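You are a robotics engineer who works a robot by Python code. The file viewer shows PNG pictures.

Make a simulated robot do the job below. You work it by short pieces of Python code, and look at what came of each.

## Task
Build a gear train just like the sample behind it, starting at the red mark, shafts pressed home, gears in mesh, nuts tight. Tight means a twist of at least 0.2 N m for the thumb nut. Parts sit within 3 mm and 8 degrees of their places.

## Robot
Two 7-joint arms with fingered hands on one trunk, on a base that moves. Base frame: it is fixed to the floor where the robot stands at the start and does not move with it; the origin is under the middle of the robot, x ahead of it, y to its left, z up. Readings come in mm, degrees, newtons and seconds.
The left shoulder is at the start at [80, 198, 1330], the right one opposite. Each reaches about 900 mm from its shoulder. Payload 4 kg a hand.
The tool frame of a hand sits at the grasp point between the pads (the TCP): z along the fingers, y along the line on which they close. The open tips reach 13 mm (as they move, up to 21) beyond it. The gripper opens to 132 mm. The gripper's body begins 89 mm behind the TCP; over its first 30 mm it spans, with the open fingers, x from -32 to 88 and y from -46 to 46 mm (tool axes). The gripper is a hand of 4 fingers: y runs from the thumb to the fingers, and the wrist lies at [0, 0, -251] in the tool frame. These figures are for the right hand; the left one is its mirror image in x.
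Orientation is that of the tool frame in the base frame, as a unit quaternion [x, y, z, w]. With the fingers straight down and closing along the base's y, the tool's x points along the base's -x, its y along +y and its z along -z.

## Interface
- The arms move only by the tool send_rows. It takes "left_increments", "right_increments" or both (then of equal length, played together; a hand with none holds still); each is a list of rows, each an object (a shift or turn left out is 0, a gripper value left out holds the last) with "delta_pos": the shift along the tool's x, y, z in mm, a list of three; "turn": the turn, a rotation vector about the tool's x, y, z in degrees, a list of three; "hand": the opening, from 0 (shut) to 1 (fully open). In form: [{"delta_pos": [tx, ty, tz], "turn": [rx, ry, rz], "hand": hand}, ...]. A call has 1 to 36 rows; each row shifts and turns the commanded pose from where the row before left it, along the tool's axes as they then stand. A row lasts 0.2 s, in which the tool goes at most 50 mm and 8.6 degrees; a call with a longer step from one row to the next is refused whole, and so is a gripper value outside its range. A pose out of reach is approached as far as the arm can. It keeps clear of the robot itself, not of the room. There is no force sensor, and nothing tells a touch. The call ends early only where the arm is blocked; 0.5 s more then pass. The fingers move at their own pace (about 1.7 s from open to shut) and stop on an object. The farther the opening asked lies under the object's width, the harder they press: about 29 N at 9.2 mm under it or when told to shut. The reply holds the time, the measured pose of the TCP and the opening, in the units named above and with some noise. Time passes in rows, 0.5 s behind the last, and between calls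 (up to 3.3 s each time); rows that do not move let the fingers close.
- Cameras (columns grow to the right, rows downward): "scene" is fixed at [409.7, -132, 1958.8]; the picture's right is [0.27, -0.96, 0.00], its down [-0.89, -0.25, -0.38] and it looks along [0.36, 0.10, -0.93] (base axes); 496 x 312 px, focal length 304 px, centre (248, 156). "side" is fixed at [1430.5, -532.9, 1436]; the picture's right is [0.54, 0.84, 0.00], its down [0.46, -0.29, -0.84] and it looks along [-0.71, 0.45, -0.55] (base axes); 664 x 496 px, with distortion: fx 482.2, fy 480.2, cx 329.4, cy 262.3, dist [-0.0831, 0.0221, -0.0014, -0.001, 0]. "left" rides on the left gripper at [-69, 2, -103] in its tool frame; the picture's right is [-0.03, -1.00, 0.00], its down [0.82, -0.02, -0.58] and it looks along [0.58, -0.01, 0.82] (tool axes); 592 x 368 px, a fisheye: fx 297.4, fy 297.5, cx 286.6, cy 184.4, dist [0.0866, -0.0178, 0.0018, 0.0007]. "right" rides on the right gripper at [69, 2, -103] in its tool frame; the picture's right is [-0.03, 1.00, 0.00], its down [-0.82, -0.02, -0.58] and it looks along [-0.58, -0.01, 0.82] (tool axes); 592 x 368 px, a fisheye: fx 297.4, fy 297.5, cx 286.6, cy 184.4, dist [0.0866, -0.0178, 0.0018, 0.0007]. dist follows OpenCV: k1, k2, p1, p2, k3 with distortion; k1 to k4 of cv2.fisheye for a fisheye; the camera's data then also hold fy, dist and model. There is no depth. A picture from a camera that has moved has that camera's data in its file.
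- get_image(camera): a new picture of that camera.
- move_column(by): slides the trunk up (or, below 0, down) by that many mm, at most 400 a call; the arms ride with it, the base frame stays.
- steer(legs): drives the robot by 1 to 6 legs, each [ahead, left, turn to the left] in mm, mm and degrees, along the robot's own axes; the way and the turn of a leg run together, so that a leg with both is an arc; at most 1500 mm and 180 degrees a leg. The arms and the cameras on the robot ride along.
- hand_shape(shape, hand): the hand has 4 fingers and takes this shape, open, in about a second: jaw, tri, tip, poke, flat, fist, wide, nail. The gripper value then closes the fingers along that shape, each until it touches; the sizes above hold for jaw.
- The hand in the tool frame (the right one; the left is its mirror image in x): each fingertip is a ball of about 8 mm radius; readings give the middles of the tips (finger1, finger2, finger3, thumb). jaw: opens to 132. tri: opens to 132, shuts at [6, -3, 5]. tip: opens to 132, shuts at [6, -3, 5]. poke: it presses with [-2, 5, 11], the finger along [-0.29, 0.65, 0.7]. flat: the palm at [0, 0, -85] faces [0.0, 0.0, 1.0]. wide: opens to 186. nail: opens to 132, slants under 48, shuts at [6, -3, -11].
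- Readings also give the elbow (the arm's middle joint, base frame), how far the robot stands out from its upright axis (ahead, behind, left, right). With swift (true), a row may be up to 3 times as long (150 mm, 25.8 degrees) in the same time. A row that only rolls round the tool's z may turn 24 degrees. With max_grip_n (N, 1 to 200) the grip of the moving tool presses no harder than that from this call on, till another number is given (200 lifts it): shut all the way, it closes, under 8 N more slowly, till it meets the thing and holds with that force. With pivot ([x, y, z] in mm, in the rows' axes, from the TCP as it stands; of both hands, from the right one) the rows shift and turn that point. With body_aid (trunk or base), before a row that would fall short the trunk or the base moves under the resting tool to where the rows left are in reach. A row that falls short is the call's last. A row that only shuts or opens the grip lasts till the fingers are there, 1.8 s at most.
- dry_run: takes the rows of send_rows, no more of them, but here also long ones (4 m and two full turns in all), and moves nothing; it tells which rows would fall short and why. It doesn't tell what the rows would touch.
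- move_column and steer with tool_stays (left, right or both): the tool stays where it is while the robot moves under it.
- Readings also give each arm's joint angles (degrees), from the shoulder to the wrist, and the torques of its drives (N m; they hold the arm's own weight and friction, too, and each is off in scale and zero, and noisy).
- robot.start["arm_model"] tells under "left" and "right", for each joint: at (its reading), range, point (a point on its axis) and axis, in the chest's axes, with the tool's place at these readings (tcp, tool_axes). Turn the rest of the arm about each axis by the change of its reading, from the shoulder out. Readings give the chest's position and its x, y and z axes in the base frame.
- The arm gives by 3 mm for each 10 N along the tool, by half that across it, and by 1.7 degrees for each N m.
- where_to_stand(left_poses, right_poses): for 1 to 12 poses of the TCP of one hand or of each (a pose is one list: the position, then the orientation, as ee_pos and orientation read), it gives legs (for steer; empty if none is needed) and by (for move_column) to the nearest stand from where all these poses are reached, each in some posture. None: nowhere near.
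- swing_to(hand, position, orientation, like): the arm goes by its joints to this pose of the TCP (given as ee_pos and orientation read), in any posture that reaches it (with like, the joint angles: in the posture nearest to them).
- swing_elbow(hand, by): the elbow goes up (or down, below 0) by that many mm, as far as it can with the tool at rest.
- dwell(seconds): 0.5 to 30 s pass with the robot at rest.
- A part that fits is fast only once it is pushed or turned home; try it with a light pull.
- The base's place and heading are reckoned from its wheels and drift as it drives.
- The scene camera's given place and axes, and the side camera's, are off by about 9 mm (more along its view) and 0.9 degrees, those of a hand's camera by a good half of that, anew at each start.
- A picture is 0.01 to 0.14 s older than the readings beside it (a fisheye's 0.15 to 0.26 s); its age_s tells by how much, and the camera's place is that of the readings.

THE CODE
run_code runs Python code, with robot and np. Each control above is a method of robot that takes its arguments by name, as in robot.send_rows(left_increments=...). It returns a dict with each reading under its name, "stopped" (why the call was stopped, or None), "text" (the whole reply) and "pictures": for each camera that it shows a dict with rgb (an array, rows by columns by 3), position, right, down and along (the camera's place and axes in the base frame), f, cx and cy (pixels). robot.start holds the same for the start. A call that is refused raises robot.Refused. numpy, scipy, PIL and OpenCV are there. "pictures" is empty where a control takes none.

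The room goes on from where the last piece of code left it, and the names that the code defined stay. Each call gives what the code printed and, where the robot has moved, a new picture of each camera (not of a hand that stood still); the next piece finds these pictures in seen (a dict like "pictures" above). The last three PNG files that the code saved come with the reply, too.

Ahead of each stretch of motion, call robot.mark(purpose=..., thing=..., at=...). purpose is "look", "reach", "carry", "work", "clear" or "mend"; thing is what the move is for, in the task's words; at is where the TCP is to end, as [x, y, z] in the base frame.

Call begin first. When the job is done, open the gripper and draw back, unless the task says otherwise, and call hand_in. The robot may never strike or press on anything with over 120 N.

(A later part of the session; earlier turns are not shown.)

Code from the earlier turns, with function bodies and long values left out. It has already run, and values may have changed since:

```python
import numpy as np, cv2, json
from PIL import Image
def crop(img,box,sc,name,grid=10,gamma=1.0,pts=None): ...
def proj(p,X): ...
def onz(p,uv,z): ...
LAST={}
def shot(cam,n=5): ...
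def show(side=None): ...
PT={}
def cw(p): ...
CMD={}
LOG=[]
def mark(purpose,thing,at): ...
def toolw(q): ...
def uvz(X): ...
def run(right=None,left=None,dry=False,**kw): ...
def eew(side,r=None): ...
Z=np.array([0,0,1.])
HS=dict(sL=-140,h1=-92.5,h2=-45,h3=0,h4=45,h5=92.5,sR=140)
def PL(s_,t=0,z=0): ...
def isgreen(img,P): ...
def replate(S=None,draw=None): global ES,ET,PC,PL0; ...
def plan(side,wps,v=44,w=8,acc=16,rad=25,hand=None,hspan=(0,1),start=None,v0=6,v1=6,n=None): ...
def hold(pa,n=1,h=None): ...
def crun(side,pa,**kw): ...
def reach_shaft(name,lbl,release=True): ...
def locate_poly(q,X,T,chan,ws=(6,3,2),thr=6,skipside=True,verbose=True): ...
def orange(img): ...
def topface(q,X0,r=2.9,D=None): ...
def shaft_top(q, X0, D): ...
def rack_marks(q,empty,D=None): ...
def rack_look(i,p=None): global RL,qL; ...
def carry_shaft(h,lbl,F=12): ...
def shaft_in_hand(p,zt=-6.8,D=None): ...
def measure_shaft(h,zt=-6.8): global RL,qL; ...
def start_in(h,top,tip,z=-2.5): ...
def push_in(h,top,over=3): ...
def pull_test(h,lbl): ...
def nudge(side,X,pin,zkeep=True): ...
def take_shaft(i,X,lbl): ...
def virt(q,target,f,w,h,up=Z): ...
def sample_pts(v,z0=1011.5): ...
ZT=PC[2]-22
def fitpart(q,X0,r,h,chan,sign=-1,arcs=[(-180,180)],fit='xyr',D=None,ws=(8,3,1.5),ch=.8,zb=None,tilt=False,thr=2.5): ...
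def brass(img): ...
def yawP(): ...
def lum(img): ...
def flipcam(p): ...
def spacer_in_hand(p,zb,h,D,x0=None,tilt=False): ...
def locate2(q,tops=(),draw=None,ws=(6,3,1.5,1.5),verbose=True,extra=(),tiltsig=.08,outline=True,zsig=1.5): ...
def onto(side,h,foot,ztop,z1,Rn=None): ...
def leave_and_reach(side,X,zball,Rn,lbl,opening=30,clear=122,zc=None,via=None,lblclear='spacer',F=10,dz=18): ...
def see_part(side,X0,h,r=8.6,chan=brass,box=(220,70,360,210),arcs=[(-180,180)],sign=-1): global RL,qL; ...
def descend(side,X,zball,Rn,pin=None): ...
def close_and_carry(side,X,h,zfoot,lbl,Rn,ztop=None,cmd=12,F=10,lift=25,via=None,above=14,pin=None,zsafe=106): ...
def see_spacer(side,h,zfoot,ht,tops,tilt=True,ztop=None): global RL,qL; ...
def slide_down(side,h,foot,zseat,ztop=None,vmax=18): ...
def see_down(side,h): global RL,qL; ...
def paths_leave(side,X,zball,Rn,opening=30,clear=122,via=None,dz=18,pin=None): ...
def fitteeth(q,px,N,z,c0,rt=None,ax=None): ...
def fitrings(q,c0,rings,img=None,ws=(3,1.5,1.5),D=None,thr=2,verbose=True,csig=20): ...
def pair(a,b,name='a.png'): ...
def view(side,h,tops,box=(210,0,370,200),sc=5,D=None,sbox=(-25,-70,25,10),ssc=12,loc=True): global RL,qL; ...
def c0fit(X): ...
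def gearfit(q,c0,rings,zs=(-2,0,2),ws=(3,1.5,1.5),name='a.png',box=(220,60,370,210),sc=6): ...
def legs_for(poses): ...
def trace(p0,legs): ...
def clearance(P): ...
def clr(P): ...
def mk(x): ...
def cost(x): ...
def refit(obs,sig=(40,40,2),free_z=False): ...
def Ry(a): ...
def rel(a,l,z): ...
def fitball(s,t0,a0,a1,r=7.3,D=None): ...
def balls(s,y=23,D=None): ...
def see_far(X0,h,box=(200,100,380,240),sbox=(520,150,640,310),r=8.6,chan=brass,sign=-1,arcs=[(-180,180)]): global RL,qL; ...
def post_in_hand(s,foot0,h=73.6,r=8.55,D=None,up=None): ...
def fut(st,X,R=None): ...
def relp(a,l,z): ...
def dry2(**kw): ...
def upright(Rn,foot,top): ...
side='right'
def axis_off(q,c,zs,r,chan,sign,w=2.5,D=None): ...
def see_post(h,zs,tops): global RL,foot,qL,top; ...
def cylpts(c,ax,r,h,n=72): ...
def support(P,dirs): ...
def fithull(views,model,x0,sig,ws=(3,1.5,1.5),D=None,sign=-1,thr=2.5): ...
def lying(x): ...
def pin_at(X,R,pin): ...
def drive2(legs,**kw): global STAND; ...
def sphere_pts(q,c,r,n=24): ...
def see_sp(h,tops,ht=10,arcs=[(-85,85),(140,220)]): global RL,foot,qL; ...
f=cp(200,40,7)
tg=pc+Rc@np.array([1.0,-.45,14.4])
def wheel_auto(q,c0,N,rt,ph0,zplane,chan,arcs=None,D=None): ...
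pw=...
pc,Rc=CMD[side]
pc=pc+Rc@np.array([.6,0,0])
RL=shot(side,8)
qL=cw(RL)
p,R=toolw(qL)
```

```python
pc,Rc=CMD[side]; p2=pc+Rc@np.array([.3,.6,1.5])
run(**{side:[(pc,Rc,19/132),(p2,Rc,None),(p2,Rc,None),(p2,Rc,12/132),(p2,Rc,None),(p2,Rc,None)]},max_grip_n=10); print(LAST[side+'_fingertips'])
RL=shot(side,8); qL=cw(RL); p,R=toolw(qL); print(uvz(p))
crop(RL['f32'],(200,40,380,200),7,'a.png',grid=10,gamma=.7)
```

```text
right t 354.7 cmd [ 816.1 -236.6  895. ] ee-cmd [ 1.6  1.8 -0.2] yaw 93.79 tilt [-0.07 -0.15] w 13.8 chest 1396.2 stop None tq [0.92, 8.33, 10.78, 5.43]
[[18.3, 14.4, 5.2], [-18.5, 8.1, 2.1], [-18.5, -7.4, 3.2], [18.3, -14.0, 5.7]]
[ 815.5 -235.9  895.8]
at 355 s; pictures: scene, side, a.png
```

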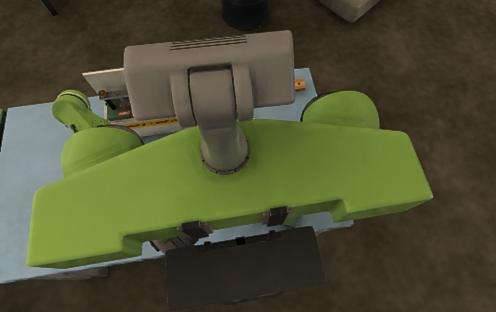

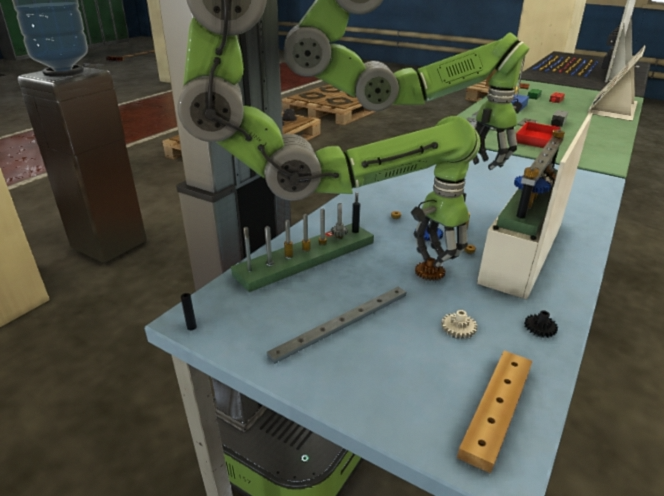

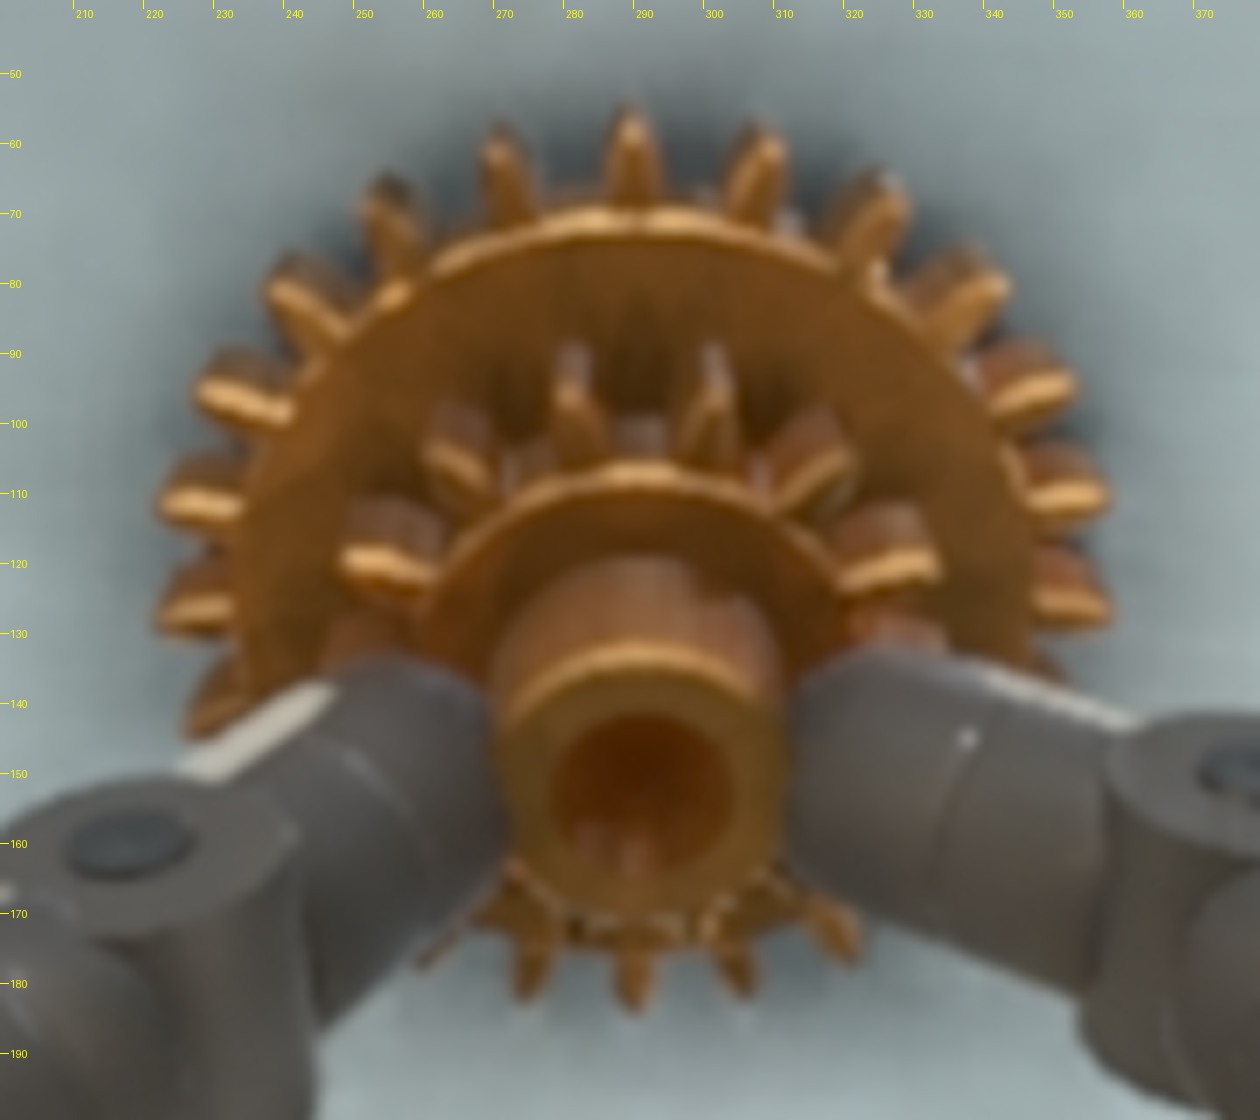

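```python
pc,Rc=CMD[side]; mark('carry','brown gear',PL(HS['h2'],0,48))
run(**{side:plan(side,[(pc+25*Z,Rc)],v=10,v0=2,v1=8,acc=4)}); print(LAST[side+'_fingertips'])
RL=shot(side,8); qL=cw(RL); p,R=toolw(qL)
crop(RL['f32'],(200,40,380,200),7,'a.png',grid=10,gamma=.7)
```

```text
right t 356.1 cmd [ 816.1 -236.6  920. ] ee-cmd [ 1.5  1.7 -1.5] yaw 93.95 tilt [-0.07 -0.15] w 11.8 chest 1396.2 stop None tq [0.67, 9.07, 12.06, 6.01]
[[17.4, 14.0, 4.6], [-17.2, 13.9, 4.9], [-18.4, -14.0, 4.7], [18.3, -14.0, 5.7]]
at 356 s; pictures: scene, right, side, a.png
```

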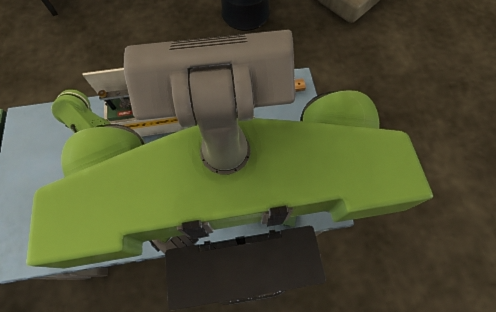

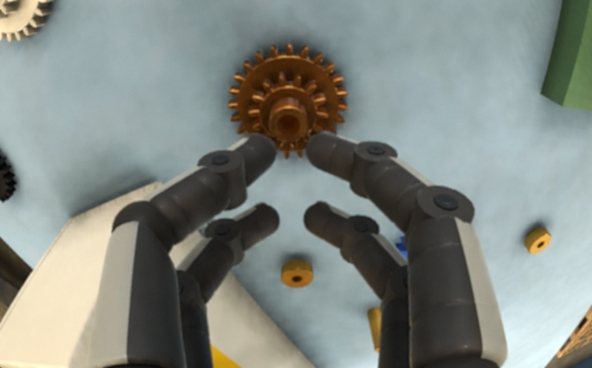

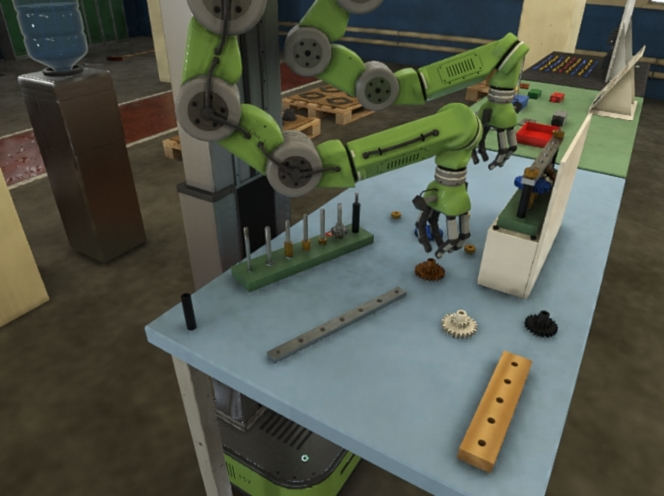

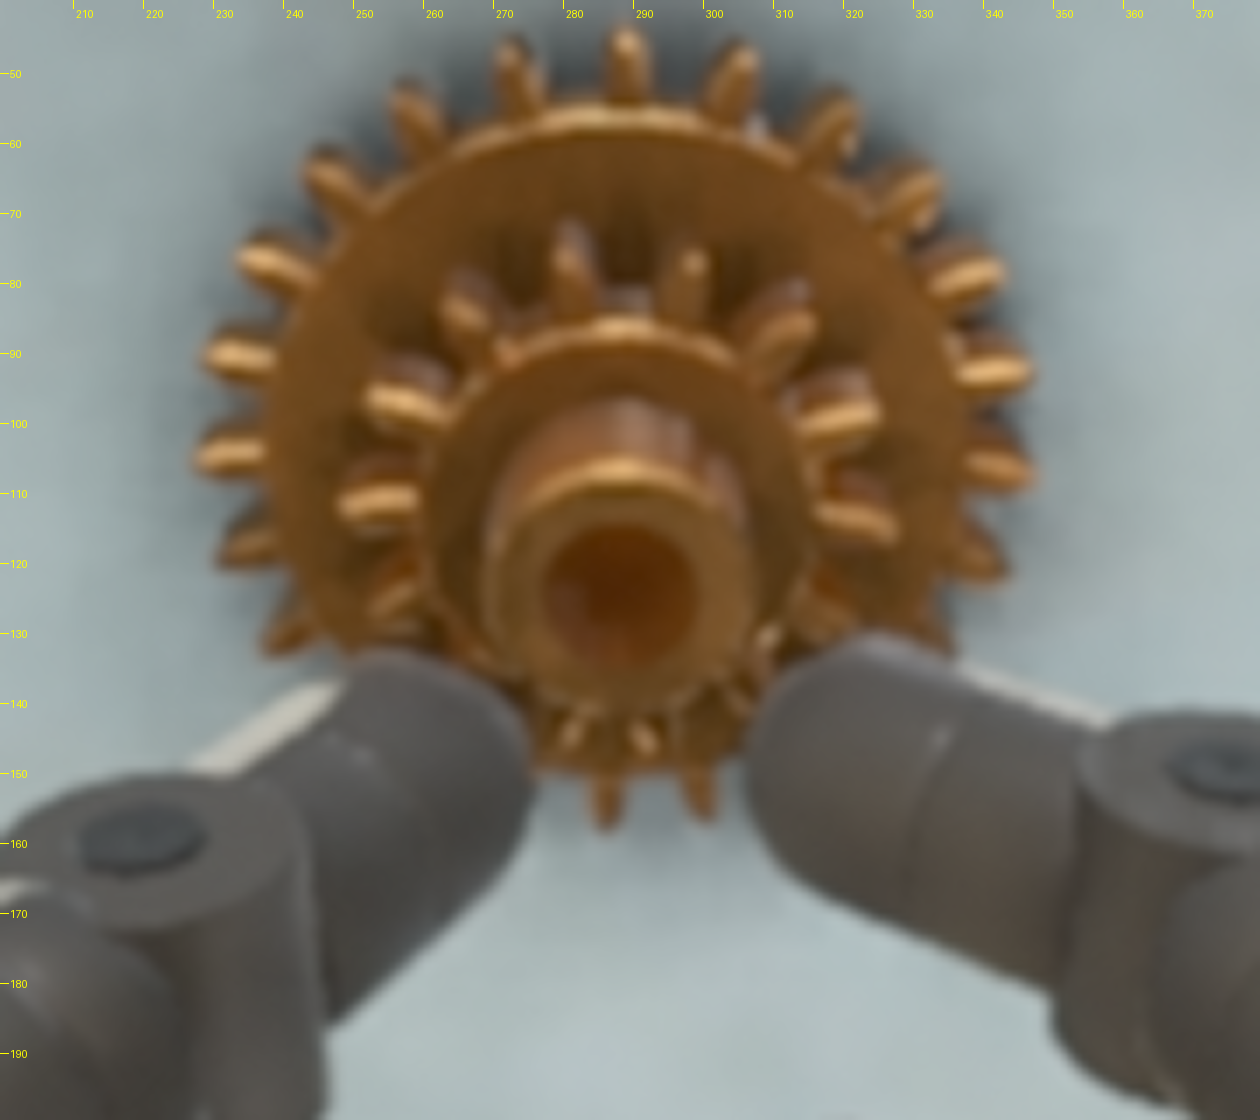

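```python
pw=[f(*p_) for p_ in[(627,32),(747,46),(852,100),(940,178),(1002,268),(1032,370),(1033,476),(1012,572),(708,822),(604,832),(263,652),(218,564),(195,460),(204,354),(238,254),(306,166),(396,92),(507,44)]]
for dz in(0,):
    c,ph,rt,e=fitteeth(qL,pw,24,ZT+10+dz,c0fit(onz(qL,np.array(pw),ZT+10+dz))); print(dz,round(ph,1),round(rt,2),round(e,2),(R.T@(c-p)).round(2),uvz(c),uvz(p))
for k,c_,r in LOG:
    if k=='right' and (r['t']<135 or 143<r['t']<175 or r['t']>345): print(r['t'],uvz(c_[0])[2],r[k+'_width'],[t[1] for t in r[k+'_fingertips']],r[k+'_joint torques'][1:4])
```

```text
0 1.3 32.36 0.14 [22.01 -0.76 50.49] [ 809.1 -255.7  869.9] [ 816.6 -234.8  920.3]
8.6 1035.0 32.8 [17.1, 17.0, -16.2, -21.4] [15.35, 13.43, 6.43]
14.5 993.0 27.1 [21.4, 20.8, -21.4, -20.7] [19.77, 12.97, 6.03]
15.7 963.5 20.3 [18.0, 19.0, -17.7, -18.2] [19.16, 13.44, 6.58]
17.4 962.8 5.5 [11.1, 5.2, -4.9, -8.1] [19.6, 13.7, 6.77]
19.0 1007.9 5.1 [11.1, 4.8, -5.2, -8.1] [20.1, 13.38, 6.39]
22.4 993.5 5.3 [11.1, 4.8, -5.2, -6.8] [4.83, 10.97, 6.06]
23.5 980.8 5.3 [11.1, 4.8, -5.2, -6.8] [3.75, 10.46, 6.69]
24.7 966.1 5.3 [11.1, 4.8, -5.2, -6.8] [4.47, 10.1, 6.47]
26.1 954.1 4.5 [5.7, 4.8, -5.2, -0.7] [5.34, 9.8, 6.44]
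27.4 985.5 0.1 [4.0, 4.8, -5.1, -2.4] [4.65, 10.65, 5.77]
28.8 969.1 0.1 [4.0, 5.4, -5.4, -4.4] [-1.98, 0.94, -1.44]
31.2 965.9 19.3 [17.0, 17.0, -17.3, -16.9] [4.5, 10.26, 5.87]
33.2 971.9 3.1 [11.0, 7.2, -7.1, -11.5] [4.57, 11.02, 6.86]
37.9 989.0 22.0 [17.7, 18.1, -18.2, -19.0] [19.16, 12.93, 6.62]
38.9 962.0 22.0 [17.7, 18.1, -18.2, -19.0] [18.88, 13.45, 6.46]
40.4 962.0 3.7 [10.0, 5.7, -5.9, -10.9] [18.97, 13.29, 6.52]
44.7 987.9 3.1 [9.9, 5.7, -5.4, -10.9] [2.51, 9.5, 6.27]
45.8 976.5 3.1 [9.9, 5.7, -5.4, -10.9] [2.48, 9.5, 6.53]
46.9 960.0 3.2 [9.9, 5.7, -5.4, -10.9] [0.73, 6.87, 4.09]
48.3 969.0 3.2 [9.8, 6.5, -6.2, -11.1] [3.07, 10.4, 6.94]
53.1 989.0 21.8 [18.4, 17.7, -17.2, -17.8] [19.55, 12.95, 6.69]
54.0 962.0 21.8 [18.4, 17.7, -17.2, -17.8] [19.36, 13.38, 6.74]
55.5 962.0 4.3 [10.7, 4.2, -6.4, -11.7] [19.69, 13.72, 6.76]
60.0 987.9 4.3 [10.7, 4.2, -6.4, -11.0] [0.85, 8.0, 5.96]
61.1 976.3 4.3 [10.7, 4.2, -6.4, -11.0] [0.85, 7.83, 6.51]
62.3 960.8 4.4 [10.4, 4.2, -6.4, -11.0] [-0.33, 5.3, 4.65]
63.7 969.3 3.9 [10.9, 5.9, -7.2, -10.7] [0.74, 8.62, 6.45]
69.1 989.0 18.2 [17.8, 17.9, -17.9, -17.8] [19.71, 13.55, 6.59]
70.1 962.0 18.2 [17.8, 17.9, -17.9, -17.8] [19.45, 13.45, 6.5]
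71.0 962.0 18.2 [17.8, 17.9, -17.9, -17.8] [19.71, 13.36, 6.63]
72.8 962.0 1.8 [9.7, 6.2, -4.5, -9.7] [20.16, 13.48, 6.57]
77.8 987.9 1.8 [9.9, 6.2, -4.5, -9.7] [-1.73, 6.88, 5.92]
78.8 975.5 1.8 [9.9, 6.2, -4.5, -9.7] [-1.25, 6.56, 6.63]
79.9 960.0 1.9 [9.9, 6.2, -4.5, -9.7] [-2.05, 4.45, 4.14]
81.3 968.5 2.2 [10.4, 6.8, -6.2, -10.6] [-0.99, 7.0, 6.54]
86.7 989.0 19.0 [15.8, 18.5, -18.2, -18.9] [19.91, 13.6, 6.72]
88.1 962.0 19.0 [15.8, 18.5, -18.2, -18.9] [20.82, 12.81, 6.07]
90.1 962.0 1.5 [12.6, 6.2, -6.2, -8.0] [20.23, 13.73, 6.61]
94.9 987.9 1.6 [12.2, 5.4, -5.3, -8.0] [-3.57, 5.33, 6.12]
96.0 975.9 2.0 [12.2, 5.4, -5.3, -8.0] [-4.01, 4.06, 4.59]
97.3 975.6 2.0 [12.2, 5.4, -5.3, -8.0] [-3.89, 4.99, 6.06]
98.3 960.1 2.0 [12.2, 5.4, -5.3, -8.0] [-3.47, 3.46, 4.98]
99.8 968.6 0.0 [13.1, 6.0, -6.2, -8.7] [-3.84, 4.96, 6.25]
103.8 892.9 30.4 [23.2, 23.1, -23.3, -23.1] [15.58, 12.32, 6.67]
104.8 872.9 30.5 [23.2, 23.1, -23.3, -23.1] [14.72, 10.24, 5.11]
107.7 894.1 12.2 [14.8, 8.5, -8.1, -13.8] [16.83, 12.04, 5.91]
110.8 997.9 12.2 [16.2, 11.8, -11.8, -13.6] [4.85, 11.09, 5.76]
111.9 984.6 11.9 [16.2, 13.0, -12.3, -13.9] [5.15, 10.69, 6.36]
114.2 902.9 13.1 [16.2, 10.6, -10.0, -12.9] [4.99, 9.57, 6.52]
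118.3 898.9 30.3 [22.8, 22.4, -22.7, -23.9] [10.41, 12.09, 6.57]
119.1 881.4 30.3 [22.8, 22.4, -22.7, -23.9] [10.43, 11.7, 6.53]
121.0 881.4 11.6 [14.7, 7.3, -6.1, -14.0] [10.65, 11.72, 6.31]
124.1 1003.4 11.9 [15.4, 12.9, -12.1, -14.0] [0.17, 8.92, 5.88]
125.6 992.5 11.9 [15.4, 12.9, -12.1, -14.9] [1.32, 8.21, 5.55]
128.1 909.0 12.8 [14.7, 12.6, -11.4, -14.4] [0.8, 7.03, 6.65]
131.9 909.9 28.2 [23.3, 23.1, -22.2, -23.1] [8.94, 10.22, 6.42]
132.7 891.9 28.2 [23.3, 23.1, -22.2, -23.1] [7.8, 10.33, 6.56]
134.1 891.9 13.3 [14.0, 7.3, -5.7, -14.1] [8.36, 10.83, 6.65]
146.1 901.4 29.7 [22.9, 21.8, -22.8, -23.1] [14.03, 12.82, 6.38]
147.1 884.2 29.7 [22.9, 21.8, -22.8, -23.1] [13.76, 12.6, 6.49]
148.2 884.2 17.3 [19.6, 7.2, -5.3, -17.7] [13.16, 11.49, 5.82]
153.1 1006.9 12.7 [14.2, 14.1, -13.2, -14.4] [4.85, 11.05, 5.68]
156.8 897.9 26.4 [20.7, 21.9, -21.3, -21.0] [13.67, 12.92, 6.38]
157.6 887.1 26.4 [20.7, 21.9, -21.3, -21.0] [14.55, 12.42, 6.07]
159.0 886.0 17.3 [17.9, 6.4, -6.9, -16.0] [14.55, 12.32, 6.07]
159.7 887.3 17.2 [17.9, 6.4, -6.9, -16.0] [14.13, 12.74, 6.52]
161.3 888.5 25.0 [20.4, 19.9, -19.4, -20.2] [14.19, 12.69, 6.55]
162.5 888.5 14.1 [12.7, 5.8, -5.8, -14.1] [14.47, 12.97, 6.54]
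165.1 886.9 12.8 [13.6, 6.5, -5.8, -14.1] [14.69, 12.79, 6.24]
166.4 911.9 13.0 [13.6, 8.5, -6.9, -15.5] [14.29, 13.03, 6.65]
170.5 1007.1 12.4 [15.2, 12.0, -12.1, -15.5] [5.14, 10.99, 6.27]
172.3 998.7 12.4 [15.2, 13.5, -12.1, -15.4] [5.31, 11.06, 6.4]
174.4 922.8 12.2 [15.1, 12.0, -12.1, -15.4] [4.25, 8.78, 6.06]
346.8 993.9 28.8 [23.0, 23.4, -22.9, -23.5] [1.47, 8.7, 5.83]
349.4 910.9 23.5 [20.4, 20.5, -19.8, -19.4] [8.99, 11.68, 6.78]
350.5 896.5 23.5 [20.4, 20.5, -19.8, -19.4] [8.84, 11.34, 6.63]
352.2 896.5 12.8 [14.4, 5.2, -7.7, -13.1] [9.02, 12.17, 6.3]
354.7 895.0 13.8 [14.4, 8.1, -7.4, -14.0] [8.33, 10.78, 5.43]
356.1 920.0 11.8 [14.0, 13.9, -14.0, -14.0] [9.07, 12.06, 6.01]
at 356 s; pictures: none, as the robot has not moved
```

```python
mark('mend','brown gear',CMD[side][0]-25*Z)
pc,Rc=CMD[side]; tg=pc+Rc@np.array([1.7,-.5,24.6])
run(**{side:hold(plan(side,[(tg,Rc)],v=8,v1=3,hand=21/132,hspan=(0,.4)))})
A=shot(side,6); print(LAST[side+'_fingertips'])
run(**{side:[(tg,Rc,4/132),(tg,Rc,None),(tg,Rc,None)]},max_grip_n=22); print(LAST[side+'_fingertips'])
B=shot(side,6); SB=shot('side',16); c_=proj(cw(SB),PT['brown'])[0]
pair(crop(A['f32'],(230,80,350,190),6,None,grid=10,gamma=.7),crop(B['f32'],(230,80,350,190),6,None,grid=10,gamma=.7))
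crop(SB['f32'],(c_[0]-25,c_[1]-25,c_[0]+25,c_[1]+22),22,'b.png',grid=5,gamma=.7)
```

```text
right t 357.4 cmd [ 815.9 -238.3  895.4] ee-cmd [0.7 1.5 0.1] yaw 93.79 tilt [-0.07 -0.15] w 20.9 chest 1396.3 stop None tq [0.23, 8.12, 10.21, 5.88]
[[18.3, 17.9, 5.5], [-18.1, 18.4, 5.2], [-17.4, -17.6, 5.4], [18.3, -18.6, 5.2]]
right t 359.2 cmd [ 815.9 -238.3  895.4] ee-cmd [ 0.8  0.3 -0.5] yaw 93.79 tilt [-0.07 -0.15] w 7.0 chest 1396.2 stop None tq [0.66, 9.22, 11.45, 6.08]
[[18.4, 4.5, 2.6], [-17.6, 5.4, 3.9], [-17.5, -6.1, 4.4], [18.7, -9.4, 4.5]]
at 359 s; pictures: scene, right, side, a.png, b.png
```

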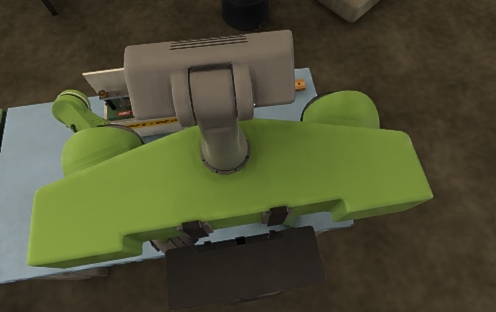

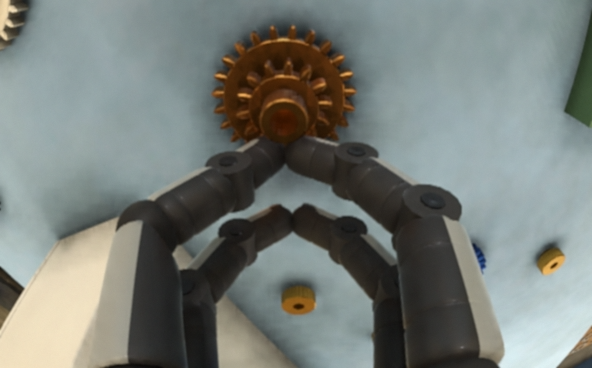

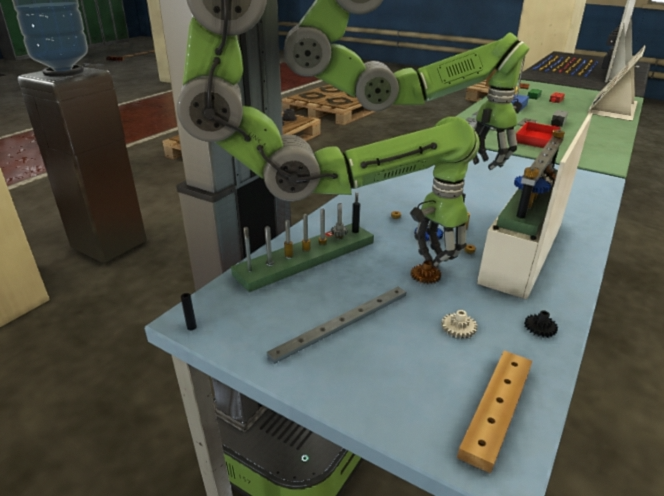

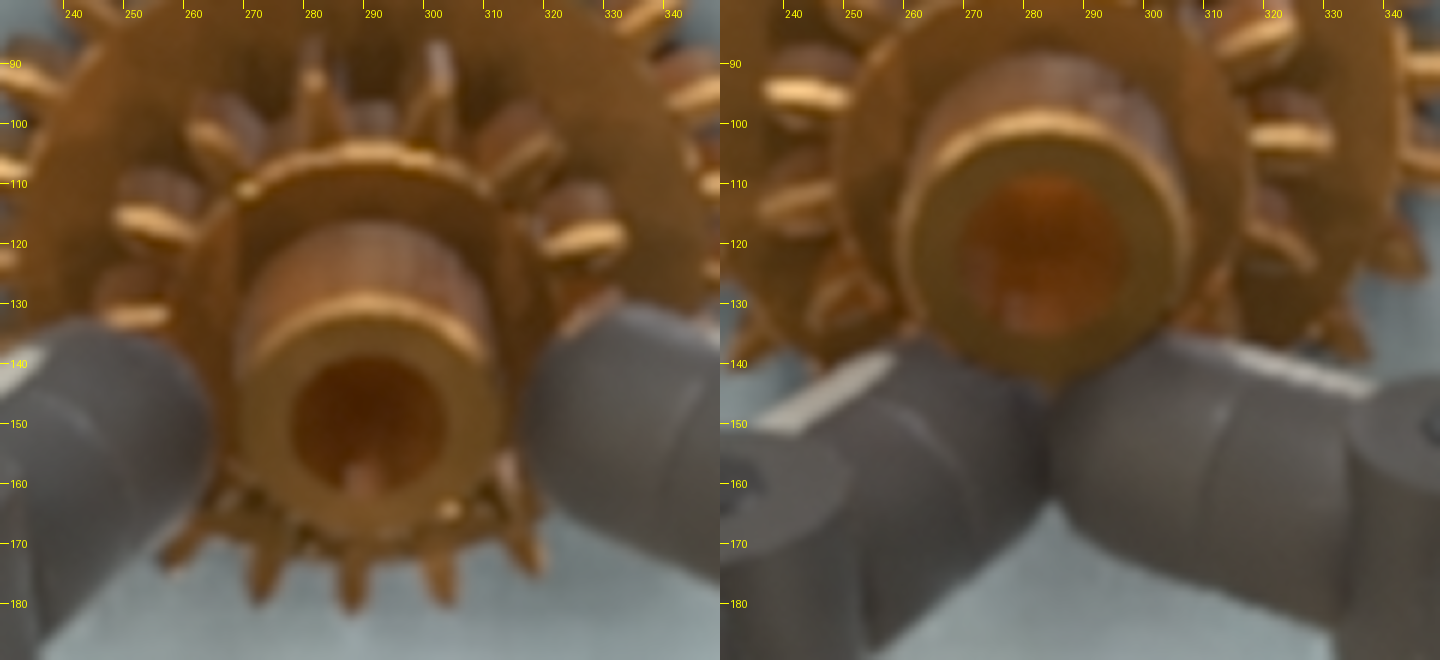

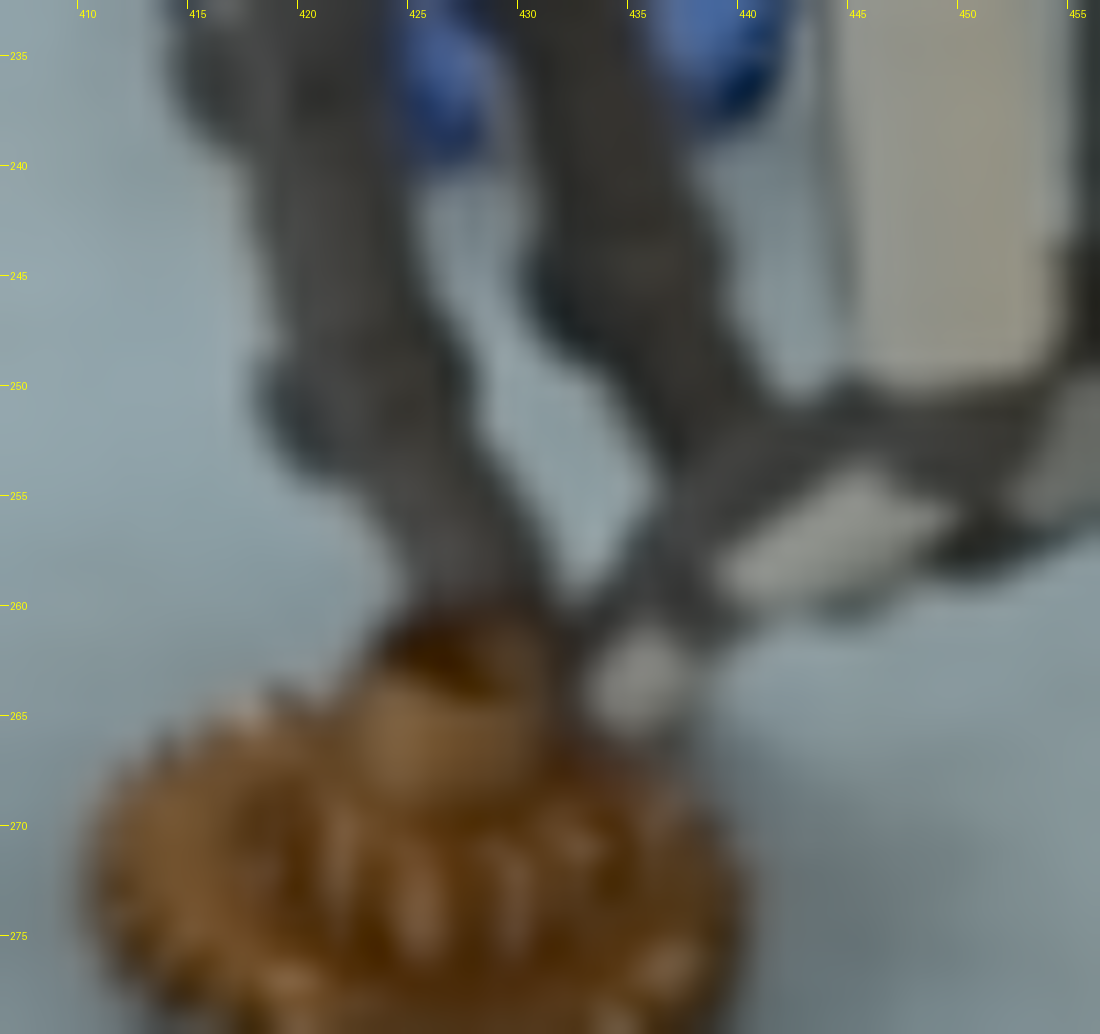

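```python
qB=cw(B); p,R=toolw(qB); cb=onz(qB,np.array([[283.7,122.]]),ZT+33.8); e=R.T@(cb-p); print(e)
pc,Rc=CMD[side]; p1=pc+5*Z; p2=p1+Rc@np.array([e[0]-19.3,e[1]+.1,0])
run(**{side:[(p1,Rc,None),(p1,Rc,22/132),(.5*(p1+p2),Rc,None),(p2,Rc,None),(p2,Rc,None)]},max_grip_n=10)
RL=shot(side,8); qL=cw(RL); p,R=toolw(qL); print(uvz(p),uvz(eew(side)[0]))
crop(RL['f32'],(200,40,380,200),7,'a.png',grid=10,gamma=.7)
```

```text
[32.79418692 -2.36440037  2.38643097]
right t 360.9 cmd [ 813.1 -251.7  900.4] ee-cmd [ 1.6 -0.6 -0.1] yaw 93.79 tilt [ 0.04 -0.11] w 20.8 chest 1396.2 stop None tq [0.71, 9.11, 11.49, 5.58]
[ 813.3 -251.7  900.5] [ 814.7 -252.3  900.3]
at 361 s; pictures: scene, right, side, a.png
```

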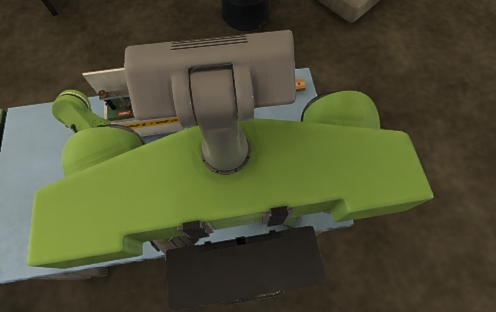

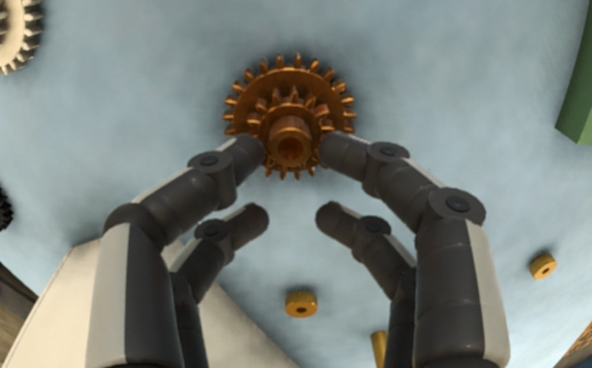

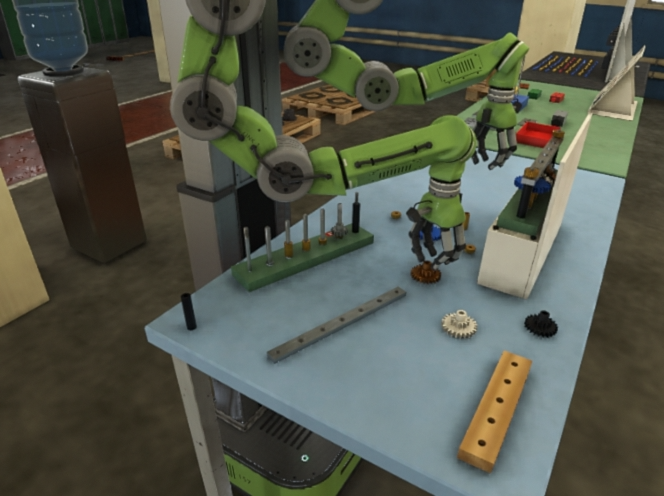

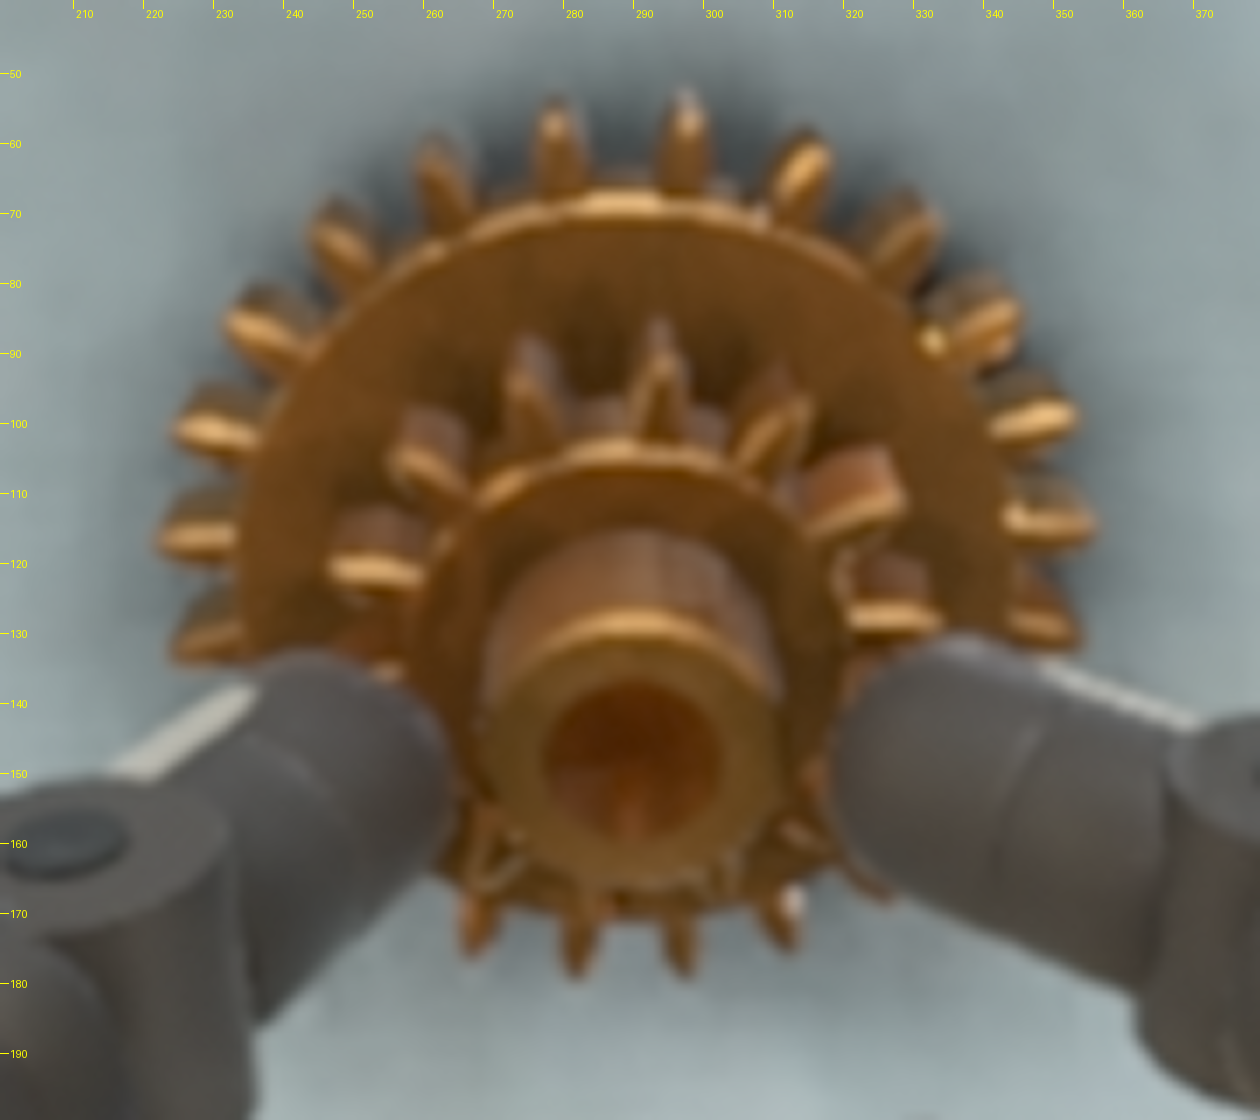

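```python
import inspect
q=shot('right',8); Image.fromarray(q['rgb']).resize((1184,736),Image.BICUBIC).save('a.png')
s=shot('side',8); Image.fromarray(s['rgb']).resize((1328,992),Image.BICUBIC).save('b.png')
show()
```

```text
t 360.9 stop None base [ 432. -319.] 28.0 chest z 1396.2
left [ 658.6  417.6 1004.6] uv [773.9  96.1] z-axis [-0.001 -0.001 -1.   ] yaw 95.4 w 29.0 q [35.0, -39.0, 89.6, 59.4, 124.3, 142.2, -113.2] 
   tips [[-17.6, 23.0, 5.7], [18.0, 22.9, 5.4], [18.6, -23.0, 6.9], [-17.6, -22.8, 5.4]]
right [825.  113.7 900.3] uv [ 794.5 -249.8] z-axis [ 0.001 -0.001 -1.   ] yaw 96.9 w 20.8 q [-40.9, -16.9, 50.2, 70.2, 132.8, 130.3, 14.8] 
   tips [[17.6, 18.8, 4.1], [-18.3, 19.0, 4.3], [-18.0, -18.9, 5.5], [17.2, -18.9, 6.2]]
at 361 s; pictures: a.png, b.png
```

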